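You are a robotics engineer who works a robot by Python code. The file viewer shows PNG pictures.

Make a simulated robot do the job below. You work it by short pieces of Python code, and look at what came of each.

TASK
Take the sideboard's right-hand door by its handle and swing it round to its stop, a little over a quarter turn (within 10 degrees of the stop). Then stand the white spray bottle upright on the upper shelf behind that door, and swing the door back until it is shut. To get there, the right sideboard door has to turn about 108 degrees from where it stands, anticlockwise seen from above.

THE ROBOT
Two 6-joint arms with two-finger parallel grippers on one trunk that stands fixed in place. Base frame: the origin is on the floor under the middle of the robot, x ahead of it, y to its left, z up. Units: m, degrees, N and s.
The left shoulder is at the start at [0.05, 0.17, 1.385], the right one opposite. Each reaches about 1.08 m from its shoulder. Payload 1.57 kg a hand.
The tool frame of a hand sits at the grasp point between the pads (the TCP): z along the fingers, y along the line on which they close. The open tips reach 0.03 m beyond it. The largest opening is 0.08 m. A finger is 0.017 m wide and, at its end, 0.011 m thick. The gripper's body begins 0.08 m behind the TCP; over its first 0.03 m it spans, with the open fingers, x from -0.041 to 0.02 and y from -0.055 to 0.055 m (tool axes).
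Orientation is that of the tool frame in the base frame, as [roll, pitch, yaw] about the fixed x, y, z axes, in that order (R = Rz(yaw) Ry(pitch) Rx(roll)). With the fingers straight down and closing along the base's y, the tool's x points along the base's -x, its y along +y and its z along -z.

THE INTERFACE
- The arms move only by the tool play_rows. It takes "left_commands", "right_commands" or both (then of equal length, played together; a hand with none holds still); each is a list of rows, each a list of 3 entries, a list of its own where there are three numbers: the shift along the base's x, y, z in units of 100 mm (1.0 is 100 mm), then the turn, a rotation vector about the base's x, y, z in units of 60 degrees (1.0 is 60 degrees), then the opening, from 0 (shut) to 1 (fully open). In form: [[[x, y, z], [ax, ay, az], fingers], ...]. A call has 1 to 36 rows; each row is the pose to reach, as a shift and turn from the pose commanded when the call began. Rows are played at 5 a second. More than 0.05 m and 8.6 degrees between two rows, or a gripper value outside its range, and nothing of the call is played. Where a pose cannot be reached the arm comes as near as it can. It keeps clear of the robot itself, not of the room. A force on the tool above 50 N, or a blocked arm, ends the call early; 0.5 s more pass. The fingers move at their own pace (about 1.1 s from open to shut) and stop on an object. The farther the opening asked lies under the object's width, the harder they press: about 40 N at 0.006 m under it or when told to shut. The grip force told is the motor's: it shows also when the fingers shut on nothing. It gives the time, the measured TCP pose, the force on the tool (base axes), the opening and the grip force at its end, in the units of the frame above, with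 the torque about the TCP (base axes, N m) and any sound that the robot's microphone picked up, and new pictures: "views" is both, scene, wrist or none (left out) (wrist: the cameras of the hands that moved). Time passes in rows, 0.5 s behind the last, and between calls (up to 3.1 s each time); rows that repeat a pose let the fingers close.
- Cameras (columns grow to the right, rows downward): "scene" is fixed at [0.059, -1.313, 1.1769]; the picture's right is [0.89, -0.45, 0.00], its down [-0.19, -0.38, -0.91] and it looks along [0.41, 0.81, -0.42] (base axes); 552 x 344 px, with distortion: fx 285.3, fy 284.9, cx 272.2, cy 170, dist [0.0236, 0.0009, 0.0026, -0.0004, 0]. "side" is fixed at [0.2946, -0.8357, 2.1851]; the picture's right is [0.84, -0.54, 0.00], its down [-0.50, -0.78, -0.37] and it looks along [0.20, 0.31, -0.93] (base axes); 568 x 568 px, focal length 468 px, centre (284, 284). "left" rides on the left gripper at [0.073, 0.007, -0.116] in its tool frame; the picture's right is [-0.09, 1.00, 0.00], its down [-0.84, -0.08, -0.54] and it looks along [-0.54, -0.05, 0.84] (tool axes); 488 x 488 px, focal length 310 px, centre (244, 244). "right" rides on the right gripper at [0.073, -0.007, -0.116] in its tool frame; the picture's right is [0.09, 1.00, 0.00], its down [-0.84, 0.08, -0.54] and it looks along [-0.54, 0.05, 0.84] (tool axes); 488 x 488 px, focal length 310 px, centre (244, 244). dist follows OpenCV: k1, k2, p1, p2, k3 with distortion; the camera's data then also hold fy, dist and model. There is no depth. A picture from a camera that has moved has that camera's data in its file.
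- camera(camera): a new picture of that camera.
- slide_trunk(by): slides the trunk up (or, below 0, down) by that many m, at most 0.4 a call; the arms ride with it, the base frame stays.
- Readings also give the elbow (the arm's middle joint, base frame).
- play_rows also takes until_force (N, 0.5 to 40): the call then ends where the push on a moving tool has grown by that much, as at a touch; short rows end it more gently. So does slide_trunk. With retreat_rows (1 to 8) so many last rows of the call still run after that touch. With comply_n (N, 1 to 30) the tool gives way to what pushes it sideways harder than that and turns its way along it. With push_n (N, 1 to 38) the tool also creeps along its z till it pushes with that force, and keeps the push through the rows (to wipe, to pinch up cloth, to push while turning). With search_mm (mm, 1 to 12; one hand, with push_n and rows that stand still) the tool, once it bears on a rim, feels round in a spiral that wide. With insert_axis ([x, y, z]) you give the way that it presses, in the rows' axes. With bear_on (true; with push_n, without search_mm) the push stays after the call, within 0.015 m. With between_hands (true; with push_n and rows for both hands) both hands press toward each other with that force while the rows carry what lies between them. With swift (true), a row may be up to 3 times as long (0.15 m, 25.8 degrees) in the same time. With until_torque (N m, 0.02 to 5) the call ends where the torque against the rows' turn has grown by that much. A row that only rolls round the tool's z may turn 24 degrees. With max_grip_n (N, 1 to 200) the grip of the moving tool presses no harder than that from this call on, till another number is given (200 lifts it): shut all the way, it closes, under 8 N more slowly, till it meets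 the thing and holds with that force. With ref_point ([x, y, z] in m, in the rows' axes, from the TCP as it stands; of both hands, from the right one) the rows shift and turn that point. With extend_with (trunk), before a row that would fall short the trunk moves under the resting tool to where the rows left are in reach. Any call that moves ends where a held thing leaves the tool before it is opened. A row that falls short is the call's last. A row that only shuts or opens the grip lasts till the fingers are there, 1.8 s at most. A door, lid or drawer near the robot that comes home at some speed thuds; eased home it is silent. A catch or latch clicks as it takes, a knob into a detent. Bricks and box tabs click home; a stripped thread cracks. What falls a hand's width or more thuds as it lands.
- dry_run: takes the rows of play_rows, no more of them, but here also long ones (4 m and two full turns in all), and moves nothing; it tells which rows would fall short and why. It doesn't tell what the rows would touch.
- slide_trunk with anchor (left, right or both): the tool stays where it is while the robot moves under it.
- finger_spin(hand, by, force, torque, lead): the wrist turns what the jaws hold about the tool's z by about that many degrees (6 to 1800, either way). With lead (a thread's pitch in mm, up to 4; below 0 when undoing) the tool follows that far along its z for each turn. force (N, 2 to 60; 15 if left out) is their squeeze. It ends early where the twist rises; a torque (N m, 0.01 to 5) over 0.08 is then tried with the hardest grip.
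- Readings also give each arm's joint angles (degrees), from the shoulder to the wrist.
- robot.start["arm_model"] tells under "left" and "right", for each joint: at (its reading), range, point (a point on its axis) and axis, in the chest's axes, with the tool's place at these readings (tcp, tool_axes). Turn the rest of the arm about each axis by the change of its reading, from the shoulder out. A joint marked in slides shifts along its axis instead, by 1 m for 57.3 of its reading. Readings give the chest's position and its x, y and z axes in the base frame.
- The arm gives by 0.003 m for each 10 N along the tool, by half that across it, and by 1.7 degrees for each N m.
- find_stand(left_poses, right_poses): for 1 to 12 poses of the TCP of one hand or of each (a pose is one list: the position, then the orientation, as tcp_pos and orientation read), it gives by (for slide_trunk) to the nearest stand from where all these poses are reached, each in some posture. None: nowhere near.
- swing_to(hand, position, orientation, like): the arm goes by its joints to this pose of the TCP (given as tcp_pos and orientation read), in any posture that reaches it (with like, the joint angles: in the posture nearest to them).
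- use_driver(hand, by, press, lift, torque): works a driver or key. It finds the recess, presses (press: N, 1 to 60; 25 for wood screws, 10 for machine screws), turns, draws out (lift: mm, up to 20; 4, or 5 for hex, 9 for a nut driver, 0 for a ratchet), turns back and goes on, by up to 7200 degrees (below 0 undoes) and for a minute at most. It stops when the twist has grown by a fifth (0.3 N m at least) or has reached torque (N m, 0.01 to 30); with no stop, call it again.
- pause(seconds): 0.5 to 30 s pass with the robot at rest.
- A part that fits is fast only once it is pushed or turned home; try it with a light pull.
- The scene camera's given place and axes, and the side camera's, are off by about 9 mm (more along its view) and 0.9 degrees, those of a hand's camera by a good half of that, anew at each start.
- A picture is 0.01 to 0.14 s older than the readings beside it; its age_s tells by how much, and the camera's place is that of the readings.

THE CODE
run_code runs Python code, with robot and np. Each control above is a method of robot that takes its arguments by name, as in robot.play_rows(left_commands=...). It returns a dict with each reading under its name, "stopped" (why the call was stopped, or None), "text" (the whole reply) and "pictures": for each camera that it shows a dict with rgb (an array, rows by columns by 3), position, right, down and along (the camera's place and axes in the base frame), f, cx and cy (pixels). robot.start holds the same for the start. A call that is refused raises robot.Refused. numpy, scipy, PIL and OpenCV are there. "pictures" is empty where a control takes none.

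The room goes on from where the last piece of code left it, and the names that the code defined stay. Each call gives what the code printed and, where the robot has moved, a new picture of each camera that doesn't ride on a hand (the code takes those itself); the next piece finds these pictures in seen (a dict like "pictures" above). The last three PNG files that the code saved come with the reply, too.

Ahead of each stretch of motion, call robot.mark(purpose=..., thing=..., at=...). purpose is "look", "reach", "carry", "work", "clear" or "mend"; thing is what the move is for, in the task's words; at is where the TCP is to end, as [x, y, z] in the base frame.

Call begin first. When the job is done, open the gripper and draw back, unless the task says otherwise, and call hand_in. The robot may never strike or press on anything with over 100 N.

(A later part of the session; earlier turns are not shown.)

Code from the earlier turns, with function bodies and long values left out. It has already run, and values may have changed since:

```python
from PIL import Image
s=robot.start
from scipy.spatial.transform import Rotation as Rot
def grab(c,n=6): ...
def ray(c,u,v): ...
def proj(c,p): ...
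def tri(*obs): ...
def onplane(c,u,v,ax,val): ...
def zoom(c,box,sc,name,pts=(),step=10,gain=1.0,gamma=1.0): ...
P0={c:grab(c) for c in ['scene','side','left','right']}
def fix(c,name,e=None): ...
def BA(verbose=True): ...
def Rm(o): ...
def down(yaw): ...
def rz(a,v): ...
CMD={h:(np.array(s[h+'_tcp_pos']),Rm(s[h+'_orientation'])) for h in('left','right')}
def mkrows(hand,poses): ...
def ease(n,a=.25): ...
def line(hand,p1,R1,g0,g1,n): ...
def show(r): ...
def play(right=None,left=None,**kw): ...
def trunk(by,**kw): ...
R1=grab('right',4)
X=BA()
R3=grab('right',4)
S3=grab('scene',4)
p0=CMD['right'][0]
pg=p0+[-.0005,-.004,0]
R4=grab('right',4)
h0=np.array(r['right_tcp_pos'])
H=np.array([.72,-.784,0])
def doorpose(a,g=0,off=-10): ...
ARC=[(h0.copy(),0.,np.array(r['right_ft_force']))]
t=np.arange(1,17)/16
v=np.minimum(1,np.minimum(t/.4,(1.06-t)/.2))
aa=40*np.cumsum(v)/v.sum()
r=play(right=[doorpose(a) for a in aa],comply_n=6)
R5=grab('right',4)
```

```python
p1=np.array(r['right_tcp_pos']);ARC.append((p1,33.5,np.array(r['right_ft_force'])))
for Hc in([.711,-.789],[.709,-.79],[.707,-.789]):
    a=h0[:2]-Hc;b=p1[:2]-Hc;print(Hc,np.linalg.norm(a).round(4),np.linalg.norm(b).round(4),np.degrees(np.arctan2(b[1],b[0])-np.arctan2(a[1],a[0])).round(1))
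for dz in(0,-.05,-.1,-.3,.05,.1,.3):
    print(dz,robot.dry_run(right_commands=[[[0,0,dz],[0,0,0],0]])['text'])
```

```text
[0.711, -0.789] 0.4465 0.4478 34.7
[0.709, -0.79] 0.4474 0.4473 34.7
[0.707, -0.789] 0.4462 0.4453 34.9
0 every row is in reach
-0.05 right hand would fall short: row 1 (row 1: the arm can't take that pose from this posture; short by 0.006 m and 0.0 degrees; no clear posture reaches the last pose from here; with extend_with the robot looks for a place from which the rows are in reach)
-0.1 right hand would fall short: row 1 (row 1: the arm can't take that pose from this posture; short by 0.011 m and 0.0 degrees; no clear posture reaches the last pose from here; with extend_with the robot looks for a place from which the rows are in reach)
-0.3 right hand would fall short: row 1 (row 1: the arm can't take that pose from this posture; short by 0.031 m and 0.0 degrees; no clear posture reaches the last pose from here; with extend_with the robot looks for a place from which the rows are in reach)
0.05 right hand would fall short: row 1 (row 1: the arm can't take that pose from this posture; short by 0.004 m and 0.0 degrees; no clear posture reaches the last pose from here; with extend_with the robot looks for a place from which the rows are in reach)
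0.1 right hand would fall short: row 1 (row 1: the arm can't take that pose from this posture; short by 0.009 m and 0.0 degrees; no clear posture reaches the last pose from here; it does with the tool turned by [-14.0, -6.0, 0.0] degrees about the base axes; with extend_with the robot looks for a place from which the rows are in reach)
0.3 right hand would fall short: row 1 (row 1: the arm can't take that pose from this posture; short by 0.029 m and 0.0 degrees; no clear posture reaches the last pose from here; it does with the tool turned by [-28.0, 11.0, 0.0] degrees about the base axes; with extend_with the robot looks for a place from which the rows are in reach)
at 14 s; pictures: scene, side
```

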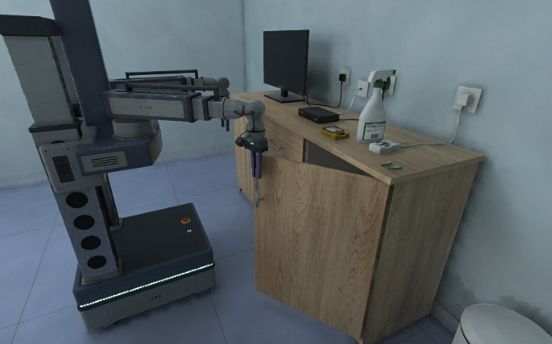

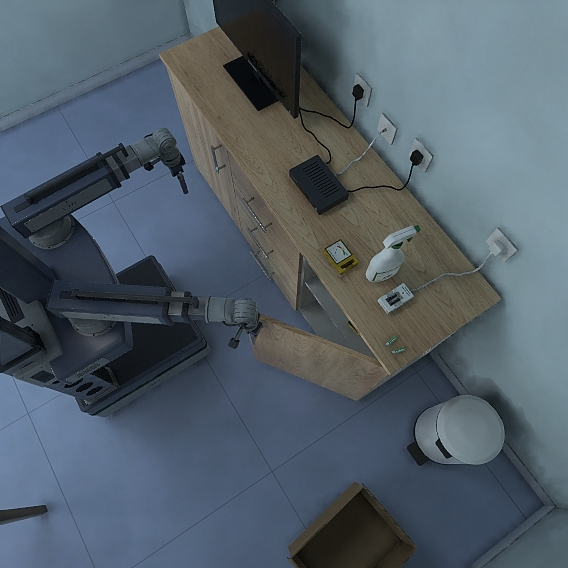

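```python
H=np.array([.709,-.79,0])
def doorstate(r):
    p=np.array(r['right_tcp_pos']);a=h0[:2]-H[:2];b=p[:2]-H[:2];u=b/np.linalg.norm(b);F=np.array(r['right_ft_force'])
    ang=(np.degrees(np.arctan2(b[1],b[0])-np.arctan2(a[1],a[0]))+90)%360-90
    print('angle %.1f radius %.4f Frad %.1f Ftan %.1f'%(ang,np.linalg.norm(b),F[:2]@u,F[:2]@[-u[1],u[0]]));return ang,F[:2]@u
r=play(right=[doorpose(34.7+(75-34.7)*t) for t in ease(12)])
doorstate(r);print(doorpose(75)[0])
R5=grab('right',3)
zoom(fix(R5,'right'),(0,0,488,488),2,'a.png',[np.r_[r['right_tcp_pos'][:2],.7404]],step=20)
```

```text
stopped: None
time_s: 16.5
left_tcp_pos: [0.4991, 0.1897, 0.7325]
right_tcp_pos: [0.2695, -0.7132, 0.7318]
right_orientation: [179.9, 0.4, -114.9]
right_ft_force: [0.2, 1.2, 3.4]
right_moment: [0.17, -0.13, 0.46]
right_gripper_width: 0.0119
right_gripper_force: 39.5
right_joint angles: [68.0, 0.0, 5.3, 5.3, 0.2, -90.3, -133.1]
right_elbow: [0.2326, -0.6228, 0.9531]
right joints allow a turn about the tool's z of: [300.0, -40.0]
trunk travel left (down, up): [-0.458, 0.512]
chest position: [-0.0001, -0.0007, 0.9518]
angle 75.4 radius 0.4462 Frad 0.0 Ftan -1.2
[ 0.26892442 -0.7095591   0.7321    ]
at 17 s; pictures: scene, side, a.png
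```

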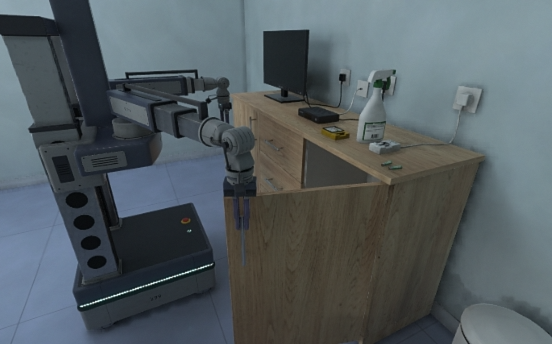

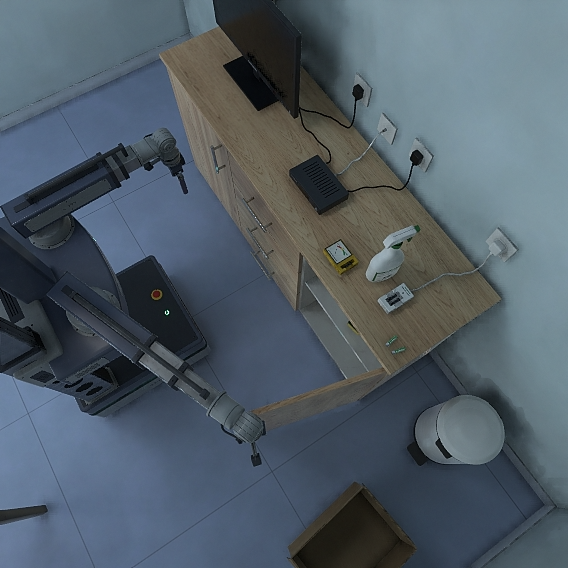

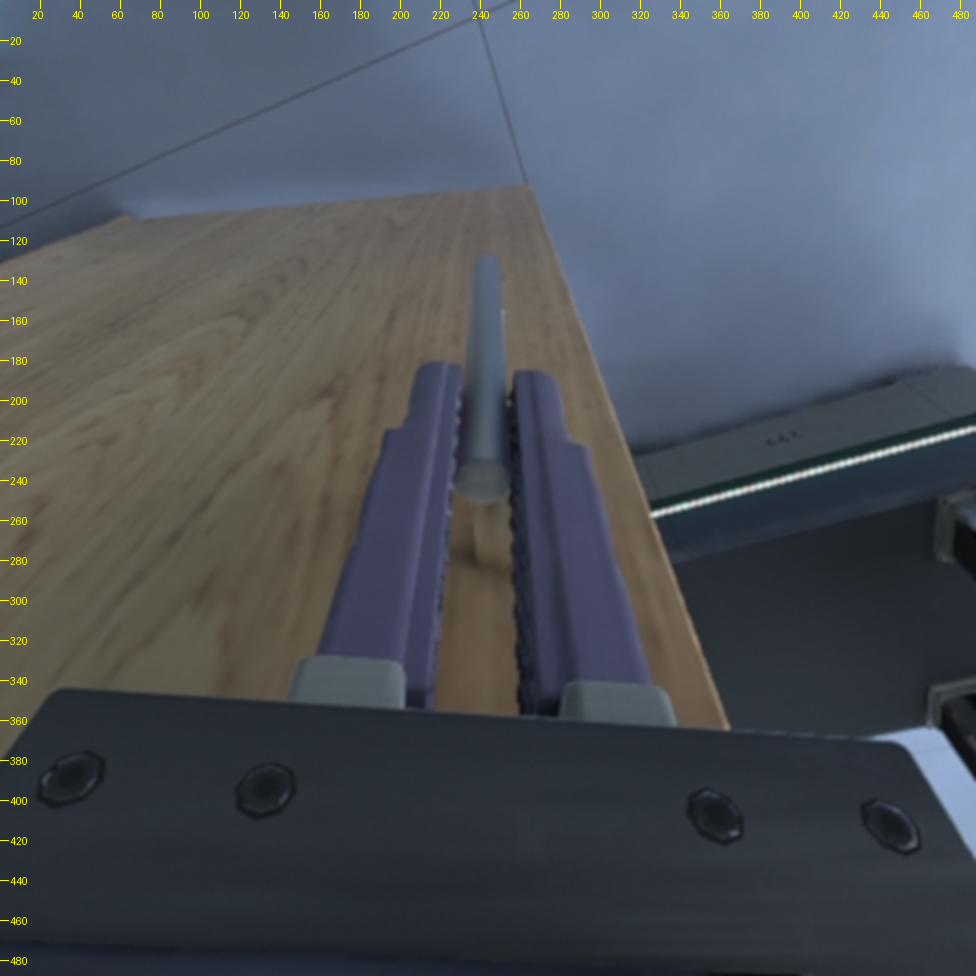

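```python
H=np.array([.710,-.7895,0])
CMD['right']=(np.array([.2695,-.7122,h0[2]]),CMD['right'][1])
r=play(right=[doorpose(75.4+(104-75.4)*t) for t in ease(9)]);a,Fr=doorstate(r)
if not r['stopped'] and np.linalg.norm(r['right_ft_force'])<15:
    r=play(right=[doorpose(a) for a in np.arange(105,110.1,1)],until_force=6);doorstate(r)
R5=grab('right',3);S5=grab('scene');D5=grab('side')
zoom(fix(R5,'right'),(0,0,488,488),2,'a.png',step=20)
zoom(S5,(270,110,440,300),7,'b.png',gamma=.6)
zoom(D5,(270,230,420,420),7,'c.png',gamma=.6)
```

```text
stopped: None
time_s: 18.7
left_tcp_pos: [0.499, 0.1898, 0.7326]
right_tcp_pos: [0.2869, -0.9342, 0.7318]
right_orientation: [179.9, 0.4, -86.1]
right_ft_force: [-1.3, 0.6, 7.7]
right_moment: [0.25, -0.09, 0.4]
right_gripper_width: 0.0119
right_gripper_force: 39.9
right_joint angles: [72.7, 0.0, 11.5, 11.5, 0.0, -90.4, -166.6]
right_elbow: [0.2595, -0.8381, 0.9525]
right joints allow a turn about the tool's z of: [330.0, 0.0]
trunk travel left (down, up): [-0.458, 0.512]
chest position: [-0.0001, -0.0007, 0.9518]
angle 104.1 radius 0.4472 Frad 1.0 Ftan -1.0
stopped: stopped in row 6 (right hand): the force on the tool changed by as much as was asked; the commanded pose now lies on the row's line, as far along as the tool got
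time_s: 20.9
left_tcp_pos: [0.4991, 0.1897, 0.7325]
right_tcp_pos: [0.2975, -0.9637, 0.7319]
right_orientation: [179.8, 0.5, -81.5]
right_ft_force: [1.5, 1.3, 7.1]
right_moment: [0.01, 0.05, 0.19]
right_gripper_width: 0.0119
right_gripper_force: 40.3
right_joint angles: [72.6, 0.0, 12.4, 12.4, 0.0, -90.5, -171.1]
right_elbow: [0.271, -0.8712, 0.9532]
right joints allow a turn about the tool's z of: [340.0, 0.0]
trunk travel left (down, up): [-0.458, 0.512]
chest position: [-0.0, -0.0008, 0.9519]
stopped in row 6 (right hand): the force on the tool changed by as much as was asked; the commanded pose now lies on the row's line, as far along as the tool got
angle 108.1 radius 0.4478 Frad -1.9 Ftan -0.6
at 21 s; pictures: scene, side, a.png, b.png, c.png
```

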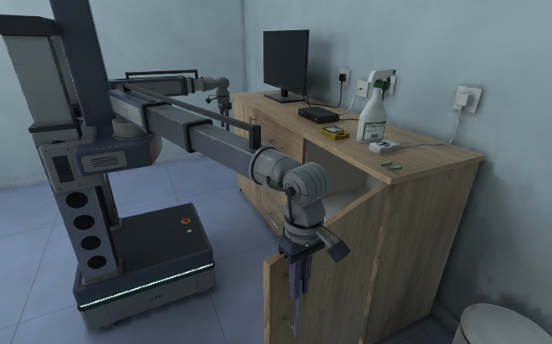

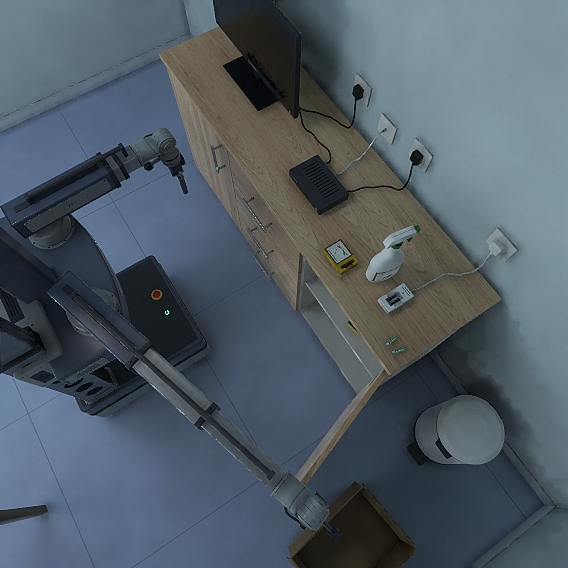

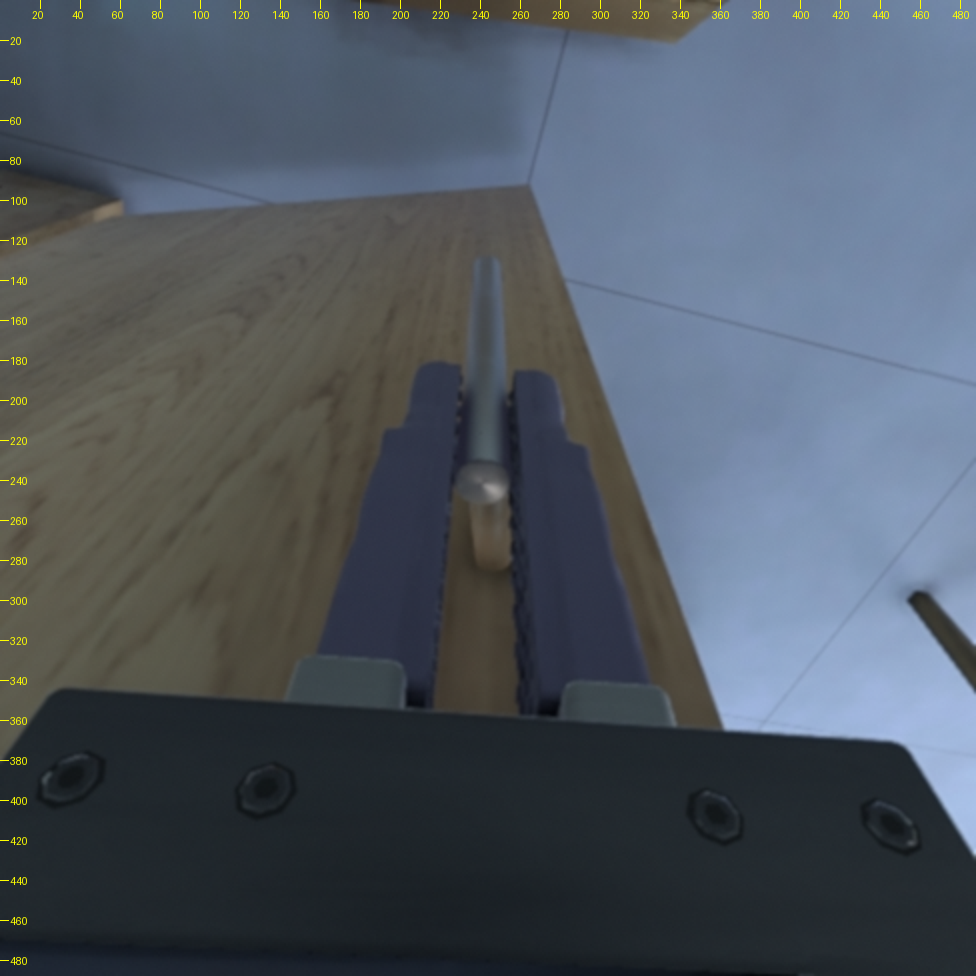

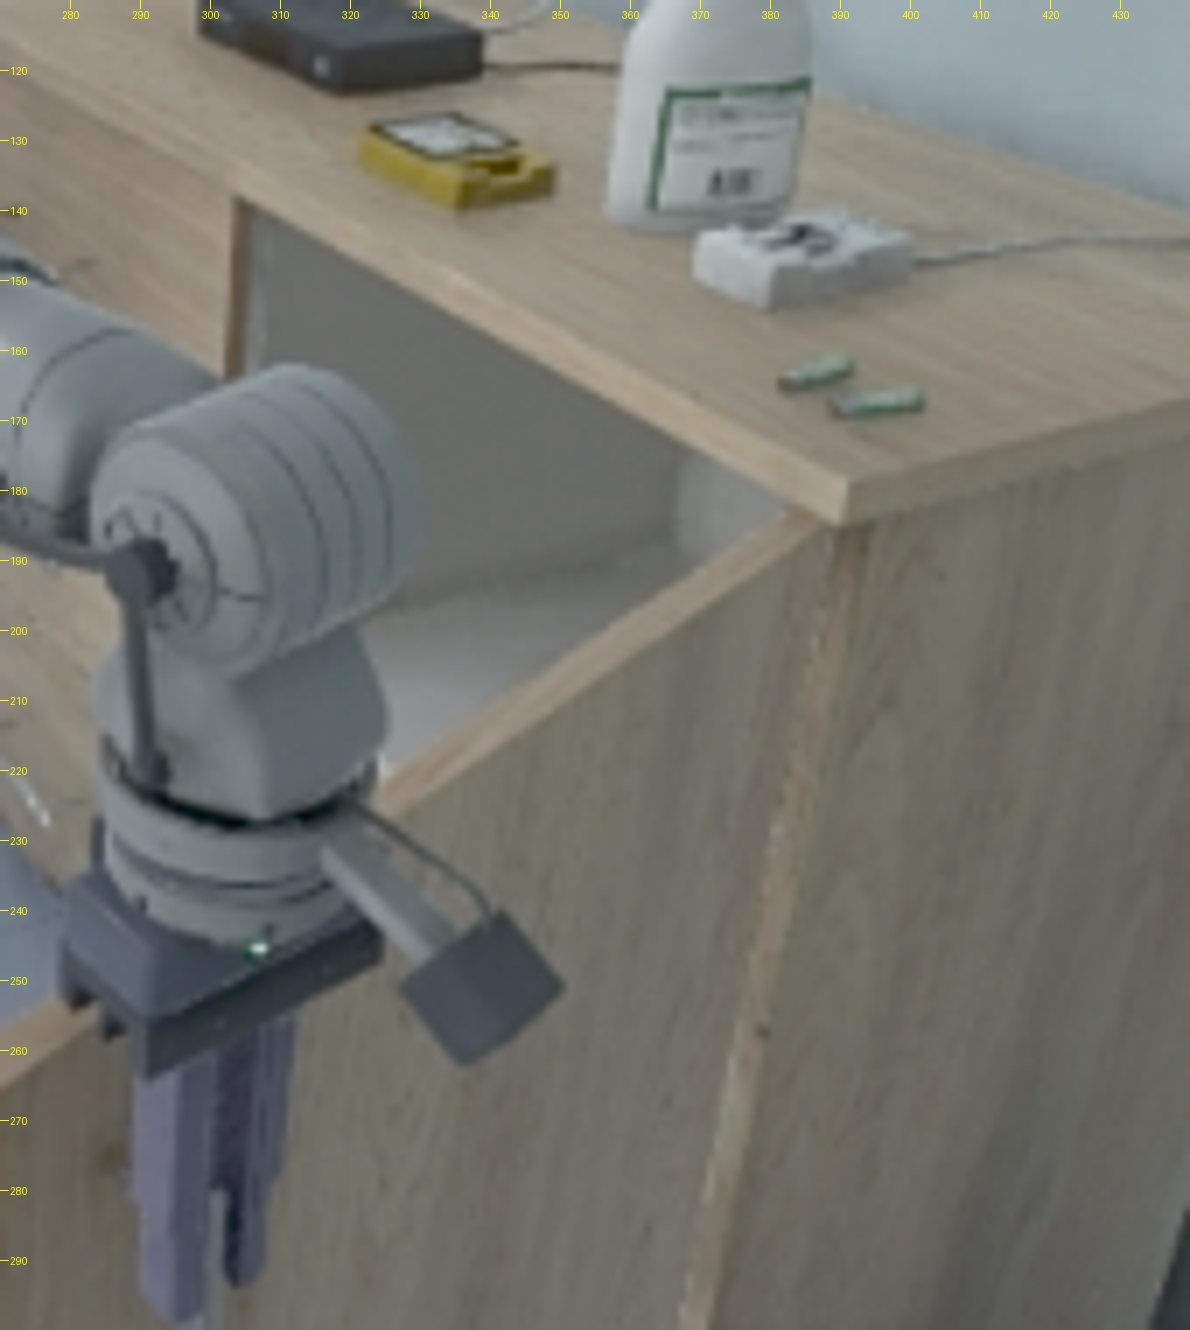

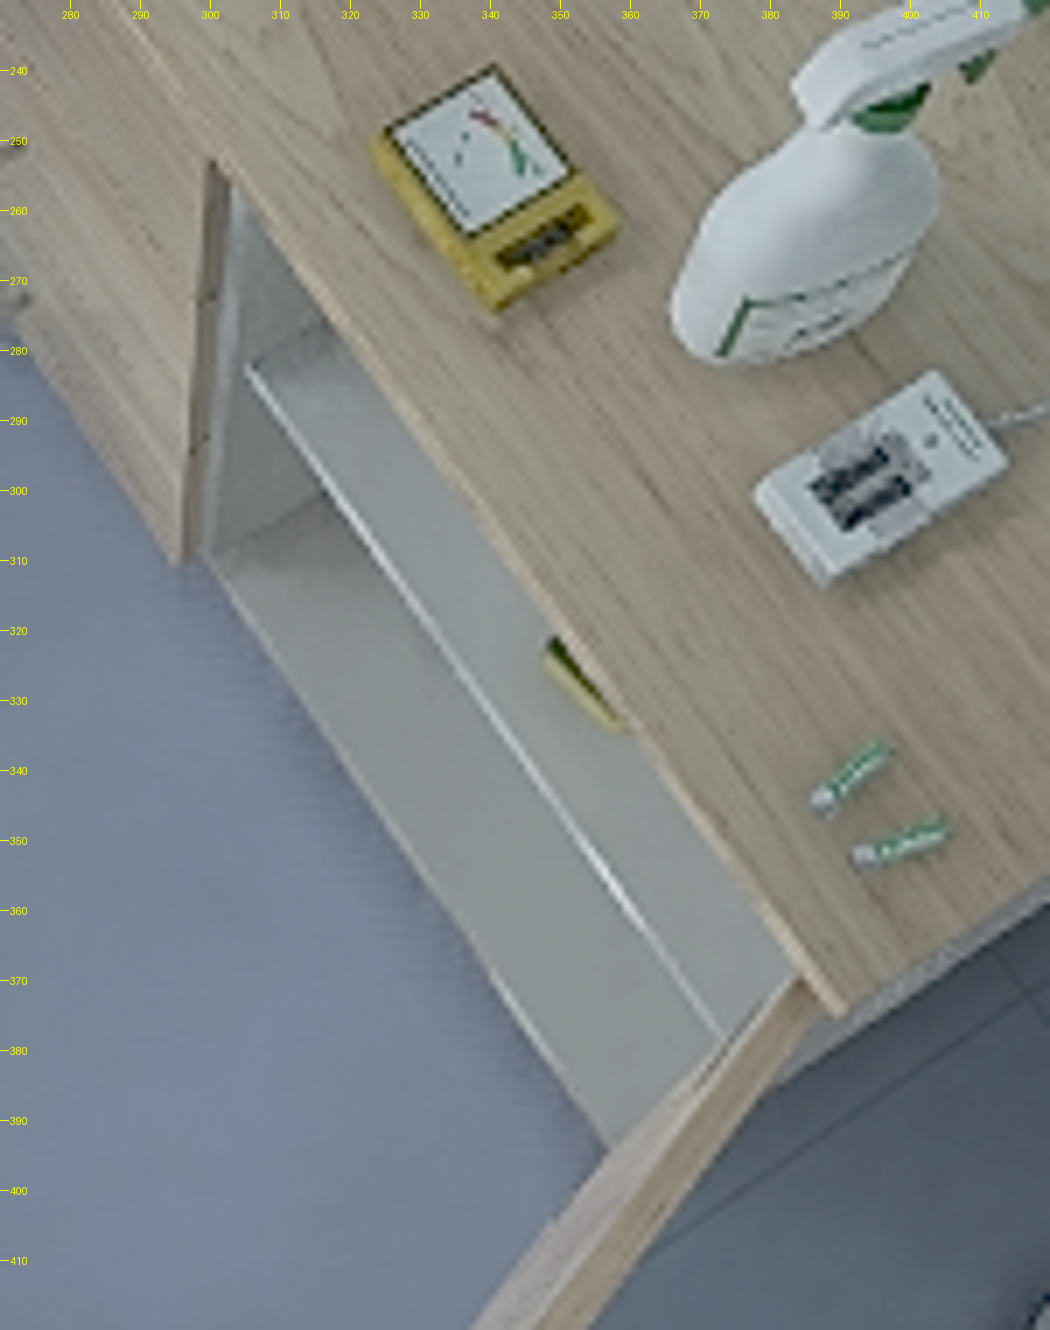

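```python
OPEN=(np.array(r['right_tcp_pos']),Rm(r['right_orientation']))
S=fix(S5,'scene');D=fix(D5,'side');R0=fix(P0['right'],'right')
print('partition front',onplane(S,307.5,145,0,.731),onplane(D,303,285,0,.731))
print('shelf/partition',onplane(S,325,197,1,-.303),onplane(S,365,187,1,-.303),onplane(D,305.5,282,1,-.303))
for zz in(.44,.46):
    print(zz,'edge',onplane(D,305.5,282,2,zz),onplane(D,373.3,377.5,2,zz),'sponge',onplane(D,347.5,324.5,2,zz),onplane(D,358,335,2,zz),'roll',onplane(S,371,190,2,zz))
print('collar',tri((S,377.3,85.5),(D,396,244)))
print('label',tri((S,365,123),(D,376.5,273),(R0,275.5,341)),tri((S,363,139.7),(D,373,280.5),(R0,273,315.5)))
print('headback',tri((S,369.3,82.5),(D,385.3,245.5)),'headtop',tri((S,375,70.2),(D,392,236.5)))
def bottle_pts(c,yaw,a=.05,b=.03,zs=(0.003,.05,.1)):
    return [np.array([c[0],c[1],c[2]+zz])+rz(yaw,[a*np.cos(t),b*np.sin(t),0]) for zz in zs for t in np.linspace(0,2*np.pi,24,endpoint=False)]+[[c[0],c[1],c[2]+zz] for zz in(.15,.175,.2,.225,.25,.275)]
bp=bottle_pts([.862,-.521,.7975],-9)
ims=[zoom(S,(345,60,405,150),10,None,bp,gain=1.3),zoom(D,(355,215,425,305),10,None,bp,gain=1.3),zoom(R0,(250,290,310,380),10,None,bp)]
Image.fromarray(np.hstack([np.array(i) for i in ims])).save('a.png')
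zoom(fix(R1,'right'),(60,180,200,360),5,'b.png',bp)
```

```text
partition front [ 0.731  -0.2986  0.7325] [ 0.731  -0.3045  0.4114]
shelf/partition [ 0.8517 -0.303   0.4348] [ 1.1132 -0.303   0.4327] [ 0.7436 -0.303   0.4244]
0.44 edge [ 0.7397 -0.3077  0.44  ] [ 0.7413 -0.762   0.44  ] sponge [ 0.779  -0.5432  0.44  ] [ 0.7888 -0.5992  0.44  ] roll [ 1.1085 -0.352   0.44  ]
0.46 edge [ 0.7347 -0.3138  0.46  ] [ 0.7362 -0.7629  0.46  ] sponge [ 0.7736 -0.5466  0.46  ] [ 0.7832 -0.602   0.46  ] roll [ 1.0801 -0.3784  0.46  ]
collar (array([ 0.87  , -0.5223,  1.0138]), [0.0018, 0.0018])
label (array([ 0.8252, -0.5341,  0.8834]), [0.001, 0.0003, 0.0008]) (array([ 0.827 , -0.5337,  0.817 ]), [0.0003, 0.0008, 0.001])
headback (array([ 0.8375, -0.5135,  1.0249]), [0.0011, 0.0011]) headtop (array([ 0.8516, -0.5146,  1.0659]), [0.001, 0.001])
at 21 s; pictures: a.png, b.png
```

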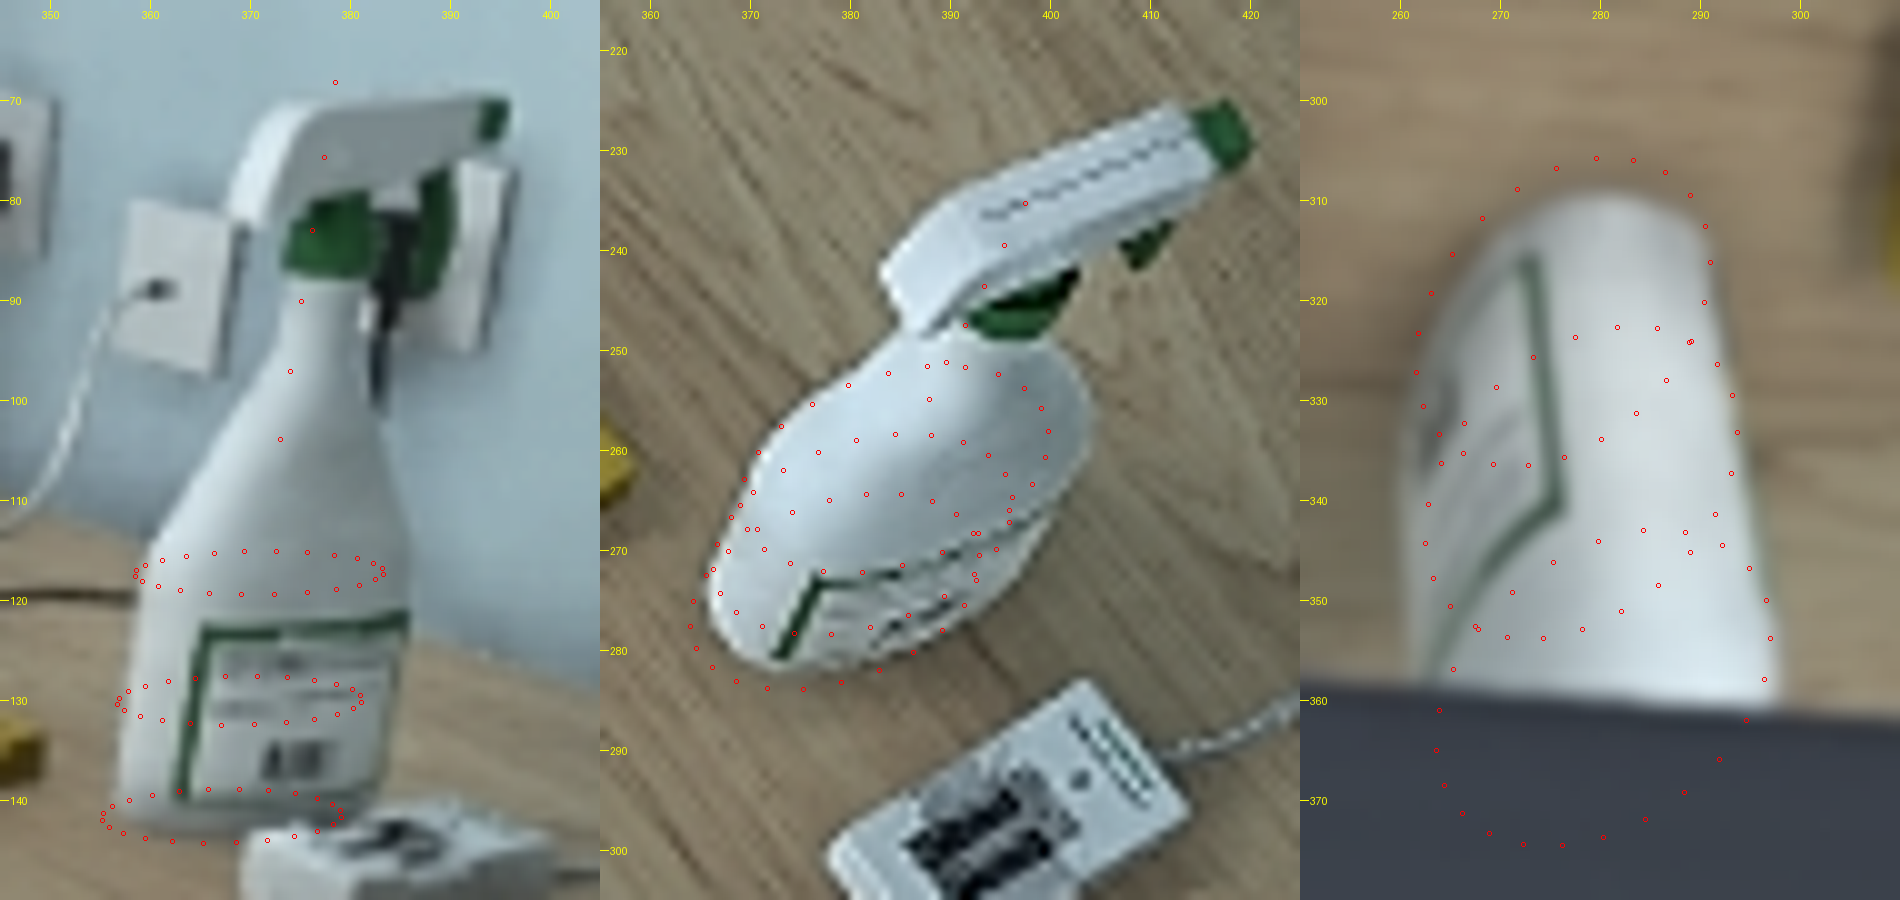

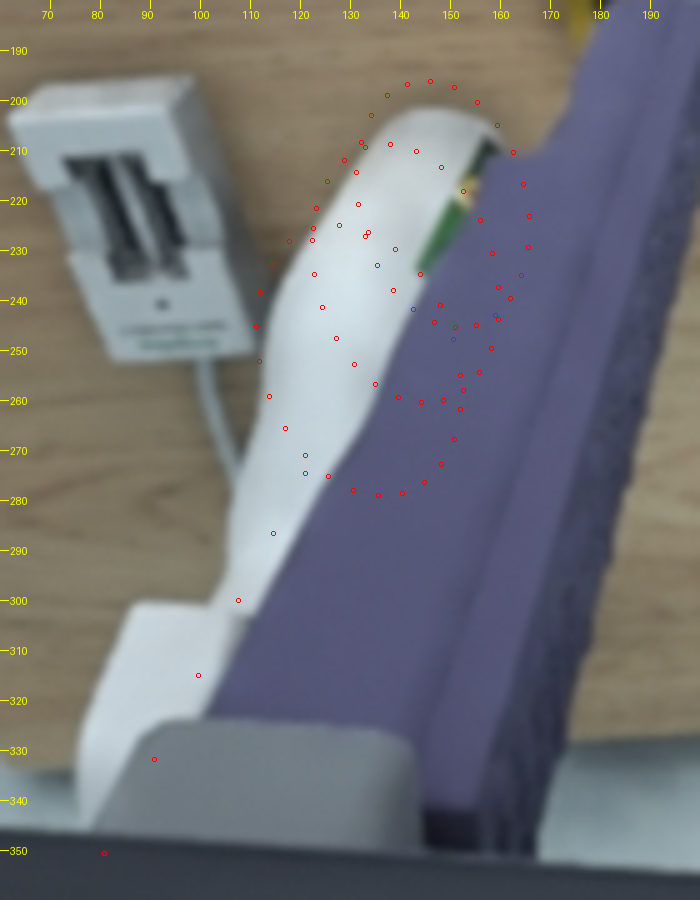

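```python
AM=s['arm_model']['right']
def fk(q,zc):
    T=np.eye(4)
    for i in range(7):
        d=q[i]-AM['at'][i];ax=np.array(AM['axis'][i]);pt=np.array(AM['point'][i]);M=np.eye(4)
        if AM['slides'][i]: M[:3,3]=ax*d/57.3
        else:
            M[:3,:3]=Rot.from_rotvec(ax*np.radians(d)).as_matrix();M[:3,3]=pt-M[:3,:3]@pt
        T=T@M
    return T[:3,:3]@AM['tcp']+T[:3,3]+[0,-.001,zc],Rot.from_matrix(T[:3,:3]@np.array(AM['tool_axes']).T)
def level(yaw): return Rot.from_euler('z',yaw,degrees=True)*Rot.from_matrix(np.array([[0,0,1],[0,-1,0],[1,0,0]]).T)
B=np.array([.869,-.521,.7975]);BY=-11
pre=B+rz(BY,[-.16,0,0])
q0=np.array(r['right_joint angles']);print(fk(q0,.952)[0],r['right_tcp_pos'])
w=pre[:2]-rz(BY,[.22,0,0])[:2]-[.0494,-.17];a1=-np.degrees(np.arctan2(w[1],w[0]));e=(np.linalg.norm(w)-.4)*57.3/2
q1=np.array([a1,0,e,e,-90,a1+BY,-90]);print(q1,fk(q1,1.05)[1].as_matrix().round(2),level(BY).as_matrix().round(2),pre)
prev=None
for t in np.linspace(0,1,11):
    p,R=fk(q0+(q1-q0)*t,1.05);print(round(t,1),p.round(3),R.apply([0,0,1]).round(2),R.apply([1,0,0]).round(2),None if prev is None else np.degrees((R*prev.inv()).magnitude()).round(1));prev=R
print(np.degrees((level(BY)*OPEN[1].inv()).magnitude()))
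bp=bottle_pts(B,BY,.051,.030)
ims=[zoom(S,(345,60,405,150),10,None,bp,gain=1.3),zoom(D,(355,215,425,305),10,None,bp,gain=1.3),zoom(R0,(250,290,310,380),10,None,bp)]
Image.fromarray(np.hstack([np.array(i) for i in ims])).save('a.png')
```

```text
[ 0.29799146 -0.9631386   0.73347618] [0.2975, -0.9637, 0.7319]
[ 31.94805766   0.           3.61853899   3.61853899 -90.
  20.94805766 -90.        ] [[-0.   -0.19  0.98]
 [ 0.   -0.98 -0.19]
 [ 1.    0.    0.  ]] [[ 0.   -0.19  0.98]
 [ 0.   -0.98 -0.19]
 [ 1.    0.    0.  ]] [ 0.71193965 -0.49047056  0.7975    ]
0.0 [ 0.298 -0.963  0.831] [-0.    0.01 -1.  ] [ 0.15 -0.99 -0.01] None
0.1 [ 0.326 -0.967  0.838] [-0.08 -0.23 -0.97] [ 0.1  -0.97  0.22] 14.7
0.2 [ 0.36  -0.967  0.857] [-0.1  -0.46 -0.88] [ 0.09 -0.89  0.45] 14.3
0.3 [ 0.402 -0.96   0.887] [-0.06 -0.66 -0.75] [ 0.1  -0.75  0.65] 14.1
0.4 [ 0.451 -0.94   0.924] [ 0.03 -0.81 -0.58] [ 0.11 -0.57  0.81] 14.1
0.5 [ 0.506 -0.905  0.963] [ 0.18 -0.9  -0.4 ] [ 0.1  -0.39  0.92] 14.2
0.6 [ 0.563 -0.852  1.   ] [ 0.37 -0.9  -0.23] [ 0.07 -0.23  0.97] 14.4
0.7 [ 0.618 -0.781  1.03 ] [ 0.57 -0.82 -0.1 ] [ 0.03 -0.1   0.99] 14.6
0.8 [ 0.664 -0.694  1.05 ] [ 0.75 -0.66 -0.01] [-0.02 -0.03  1.  ] 14.9
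0.9 [ 0.697 -0.595  1.057] [ 0.9  -0.44  0.03] [-0.03  0.    1.  ] 15.2
1.0 [ 0.712 -0.49   1.051] [ 0.98 -0.19  0.  ] [-0.  0.  1.] 15.4
109.9102765324605
at 21 s; pictures: a.png
```

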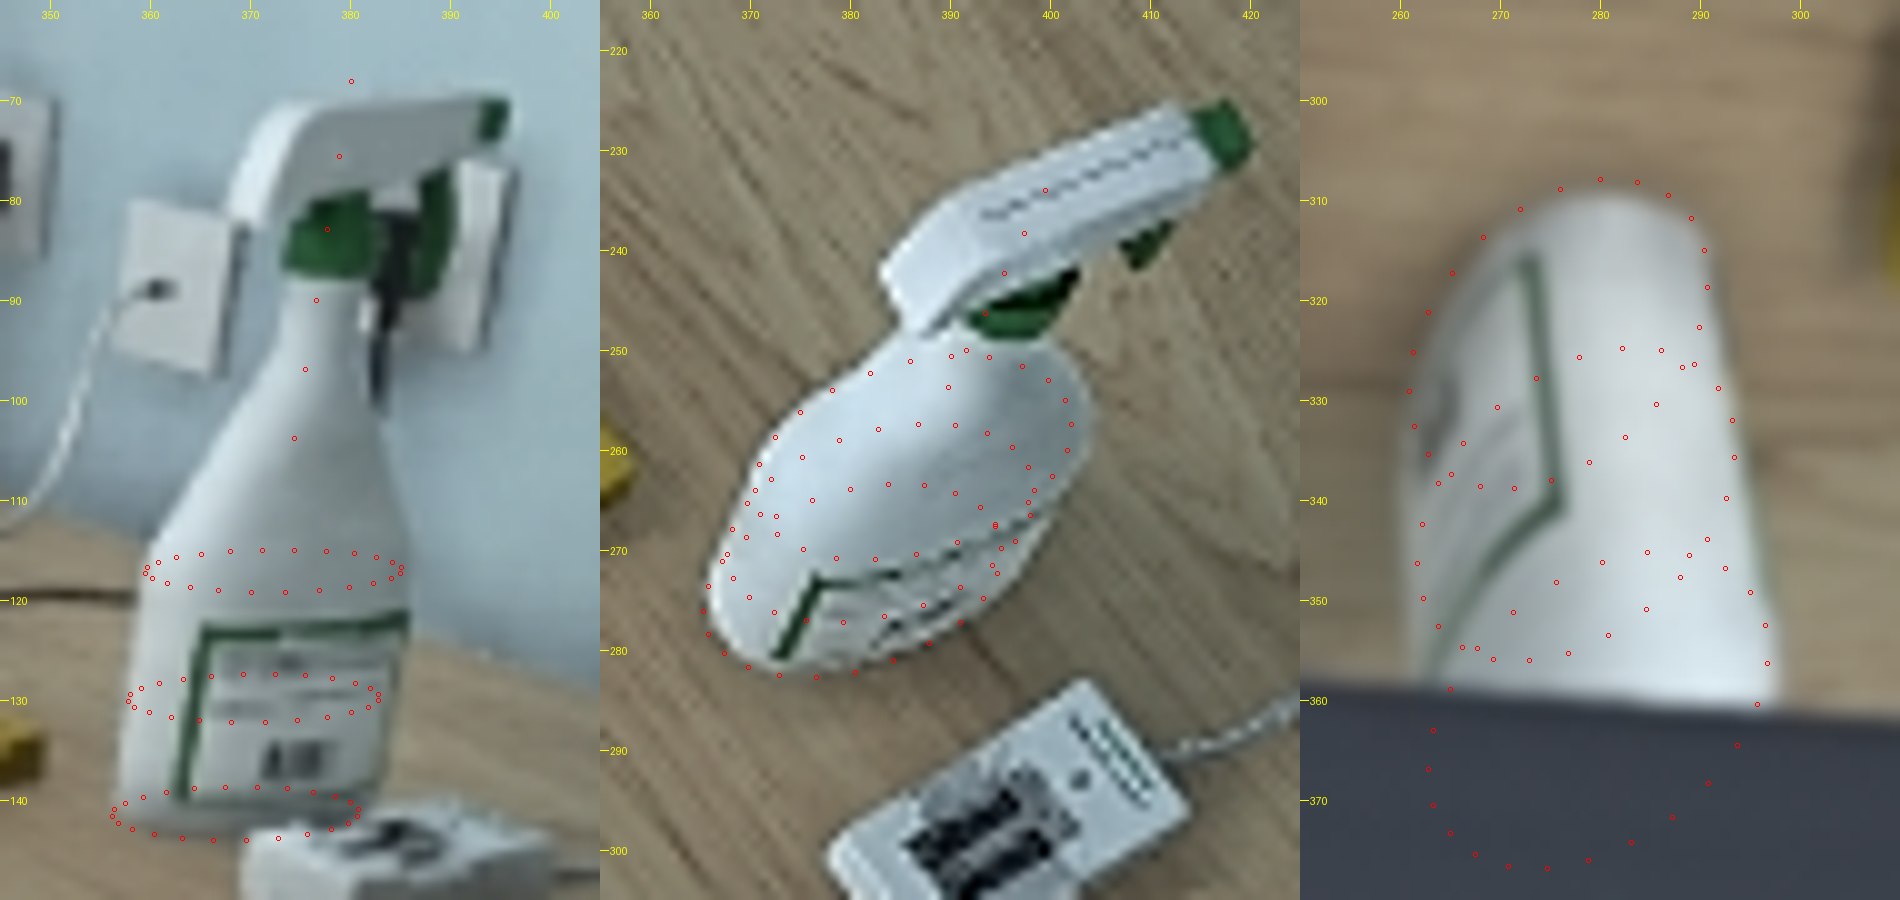

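```python
robot.mark(purpose='clear',thing="handle of the sideboard's right-hand door",at=[.2975,-.9637,.827])
r=play(right=[(CMD['right'][0],CMD['right'][1],1)])
r=trunk(.095)
assert not r['stopped']
UP=(np.array(r['right_tcp_pos']),np.array(r['right_orientation']),np.array(r['right_joint angles']),r['chest position'][2])
R6=grab('right',3)
B=np.array([.870,-.5215,.7975]);pre=B+rz(BY,[-.16,0,0])
zc=r['right_tcp_pos'][2]+.22
robot.mark(purpose='reach',thing='white spray bottle',at=[.87,-.5215,.8875])
r=robot.swing_to(hand='right',position=[float(pre[0]),float(pre[1]),float(zc)],orientation=[180,-90,BY],like=[float(x) for x in q1]);show(r)
CMD['right']=(np.r_[pre[:2],zc],level(BY))
print(np.degrees((Rm(r['right_orientation'])*level(BY).inv()).as_rotvec()))
R7=grab('right',3)
zoom(fix(R6,'right'),(0,0,488,488),2,'a.png',[np.r_[OPEN[0][:2],.7404]],step=20)
zoom(fix(R7,'right'),(0,0,488,488),2,'b.png',bottle_pts(B,BY),step=20)
```

```text
stopped: None
time_s: 23.6
left_tcp_pos: [0.499, 0.1897, 0.7326]
right_tcp_pos: [0.2982, -0.9629, 0.7301]
right_orientation: [179.7, 0.2, -81.9]
right_ft_force: [0.6, -0.6, -0.4]
right_mean force: [0.18, 0.16, 0.97]
right_moment: [-0.01, -0.01, -0.01]
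right_gripper_width: 0.0801
right_gripper_force: 0.1
right_joint angles: [72.5, 0.0, 12.4, 12.4, -0.3, -90.2, -170.6]
right_elbow: [0.2713, -0.8696, 0.9524]
right joints allow a turn about the tool's z of: [340.0, 0.0]
trunk travel left (down, up): [-0.458, 0.512]
chest position: [0.0002, -0.0013, 0.9525]
stopped: None
time_s: 25.0
left_tcp_pos: [0.4997, 0.1882, 0.8285]
right_tcp_pos: [0.2994, -0.9647, 0.8278]
right_orientation: [179.7, 0.3, -81.9]
right_ft_force: [0.0, 0.2, 0.1]
right_moment: [-0.02, -0.01, 0.02]
right_gripper_width: 0.0801
right_gripper_force: 0.0
right_joint angles: [72.5, 0.0, 12.4, 12.4, -0.2, -90.2, -170.6]
right_elbow: [0.2696, -0.8674, 1.0488]
trunk travel left (down, up): [-0.553, 0.417]
chest position: [-0.0002, -0.0001, 1.0482]
stopped: None
time_s: 28.8
left_tcp_pos: [0.4995, 0.1894, 0.8275]
right_tcp_pos: [0.7129, -0.4902, 1.0479]
right_orientation: [86.7, -90.0, 82.3]
right_ft_force: [0.2, 0.0, 0.1]
right_moment: [-0.01, 0.02, 0.0]
right_gripper_width: 0.0801
right_gripper_force: 0.0
right_joint angles: [31.9, 0.0, 3.6, 3.6, -89.9, 21.0, -90.2]
right_elbow: [0.4122, -0.3978, 1.0518]
trunk travel left (down, up): [-0.553, 0.417]
chest position: [0.0012, -0.0008, 1.0477]
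[-8.74652537e-15  8.94531004e-16 -1.35173574e-14]
at 29 s; pictures: scene, side, a.png, b.png
```

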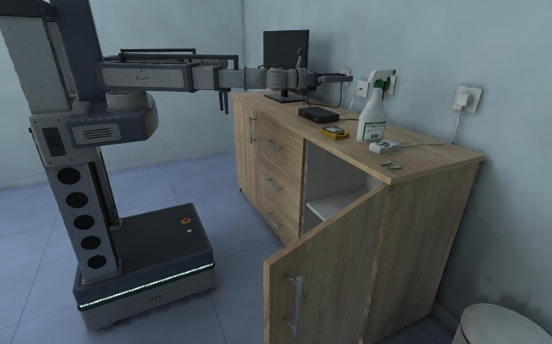

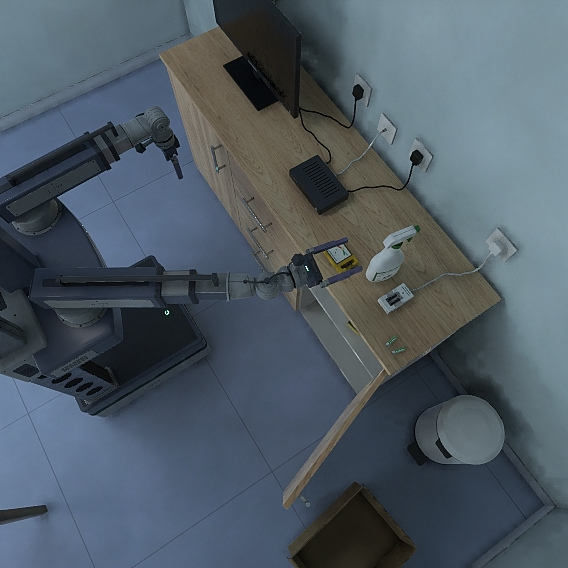

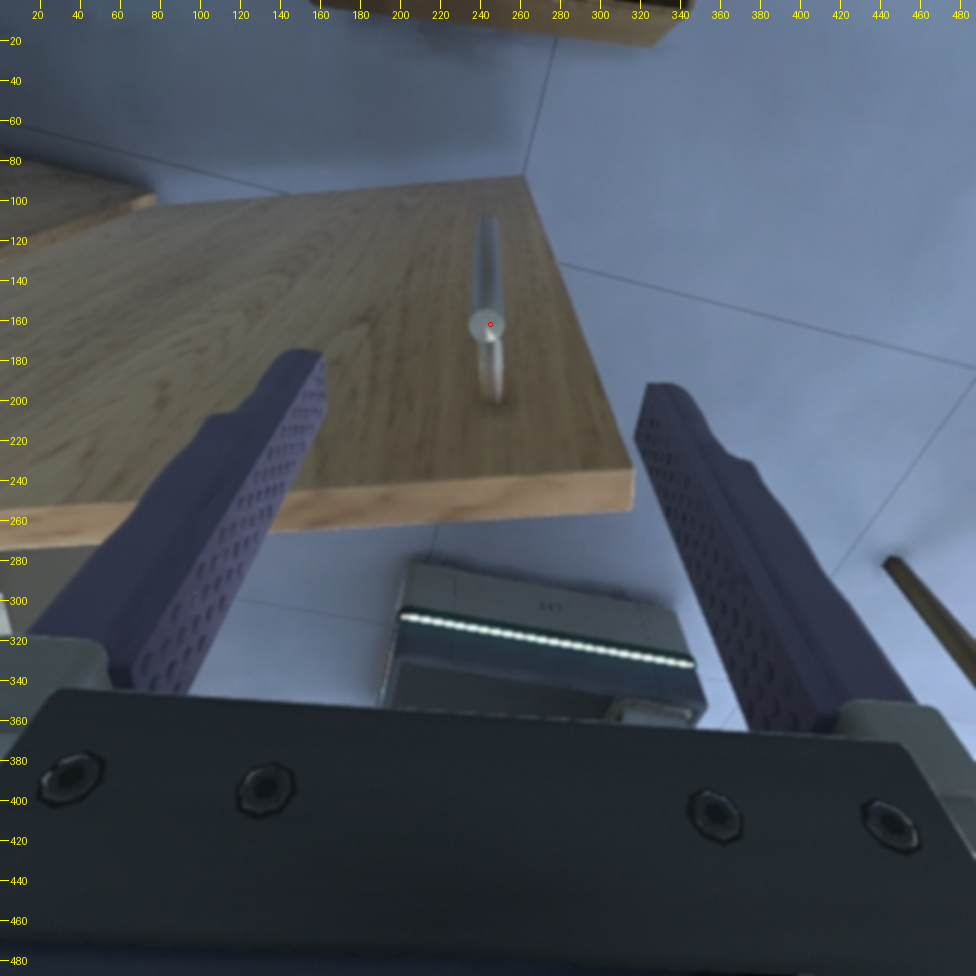

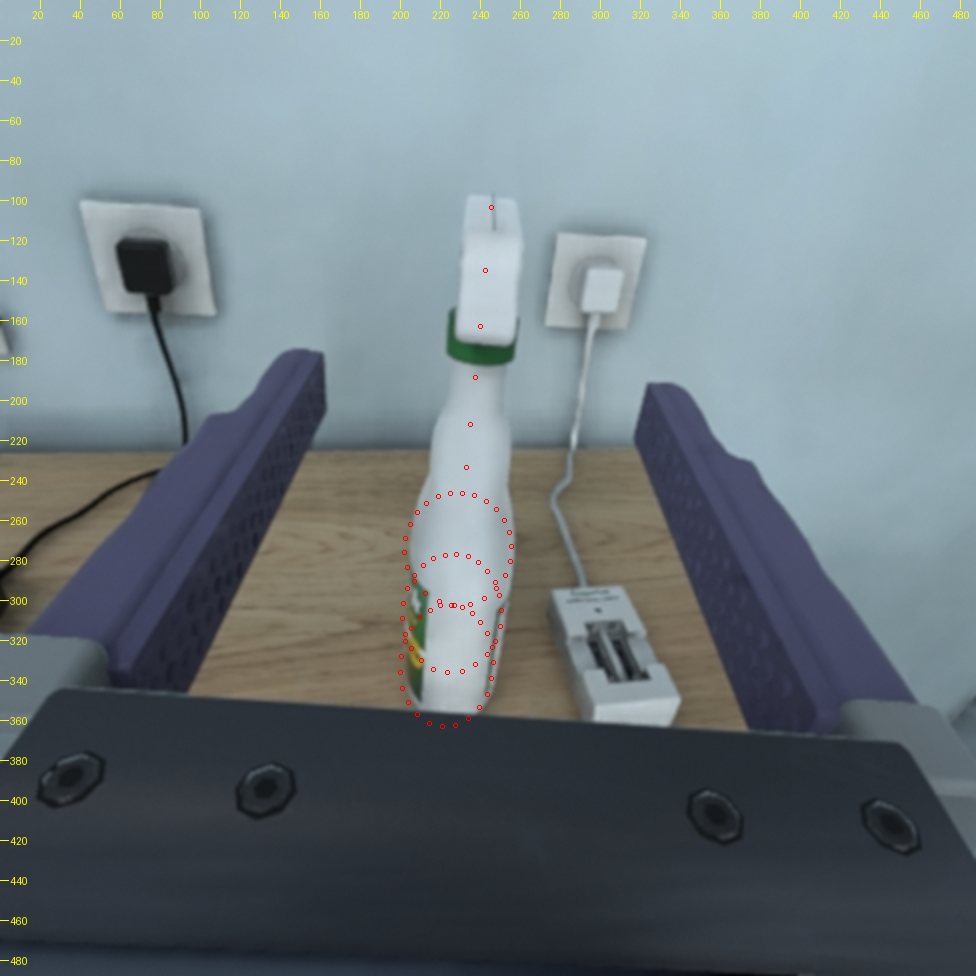

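```python
S7=grab('scene');D7=grab('side')
r=trunk(-.16)
R8=grab('right',3);S8=grab('scene',4)
zoom(fix(R8,'right'),(0,0,488,488),2,'a.png',bottle_pts(B,BY,zs=(0.003,.09)),step=20)
zoom(S7,(285,120,405,260),8,'b.png',gamma=.6)
zoom(S8,(230,55,410,175),7,'c.png',gain=1.4)
```

```text
stopped: None
time_s: 30.9
left_tcp_pos: [0.4987, 0.1894, 0.6661]
right_tcp_pos: [0.7132, -0.4911, 0.886]
right_orientation: [47.5, -89.7, 121.5]
right_ft_force: [-0.1, 0.7, -0.4]
right_moment: [0.04, -0.01, -0.01]
right_gripper_width: 0.0801
right_gripper_force: 0.0
right_joint angles: [32.0, 0.0, 3.6, 3.6, -89.6, 21.0, -90.6]
right_elbow: [0.414, -0.3974, 0.8895]
trunk travel left (down, up): [-0.393, 0.577]
chest position: [0.0001, -0.0018, 0.8857]
at 31 s; pictures: scene, side, a.png, b.png, c.png
```

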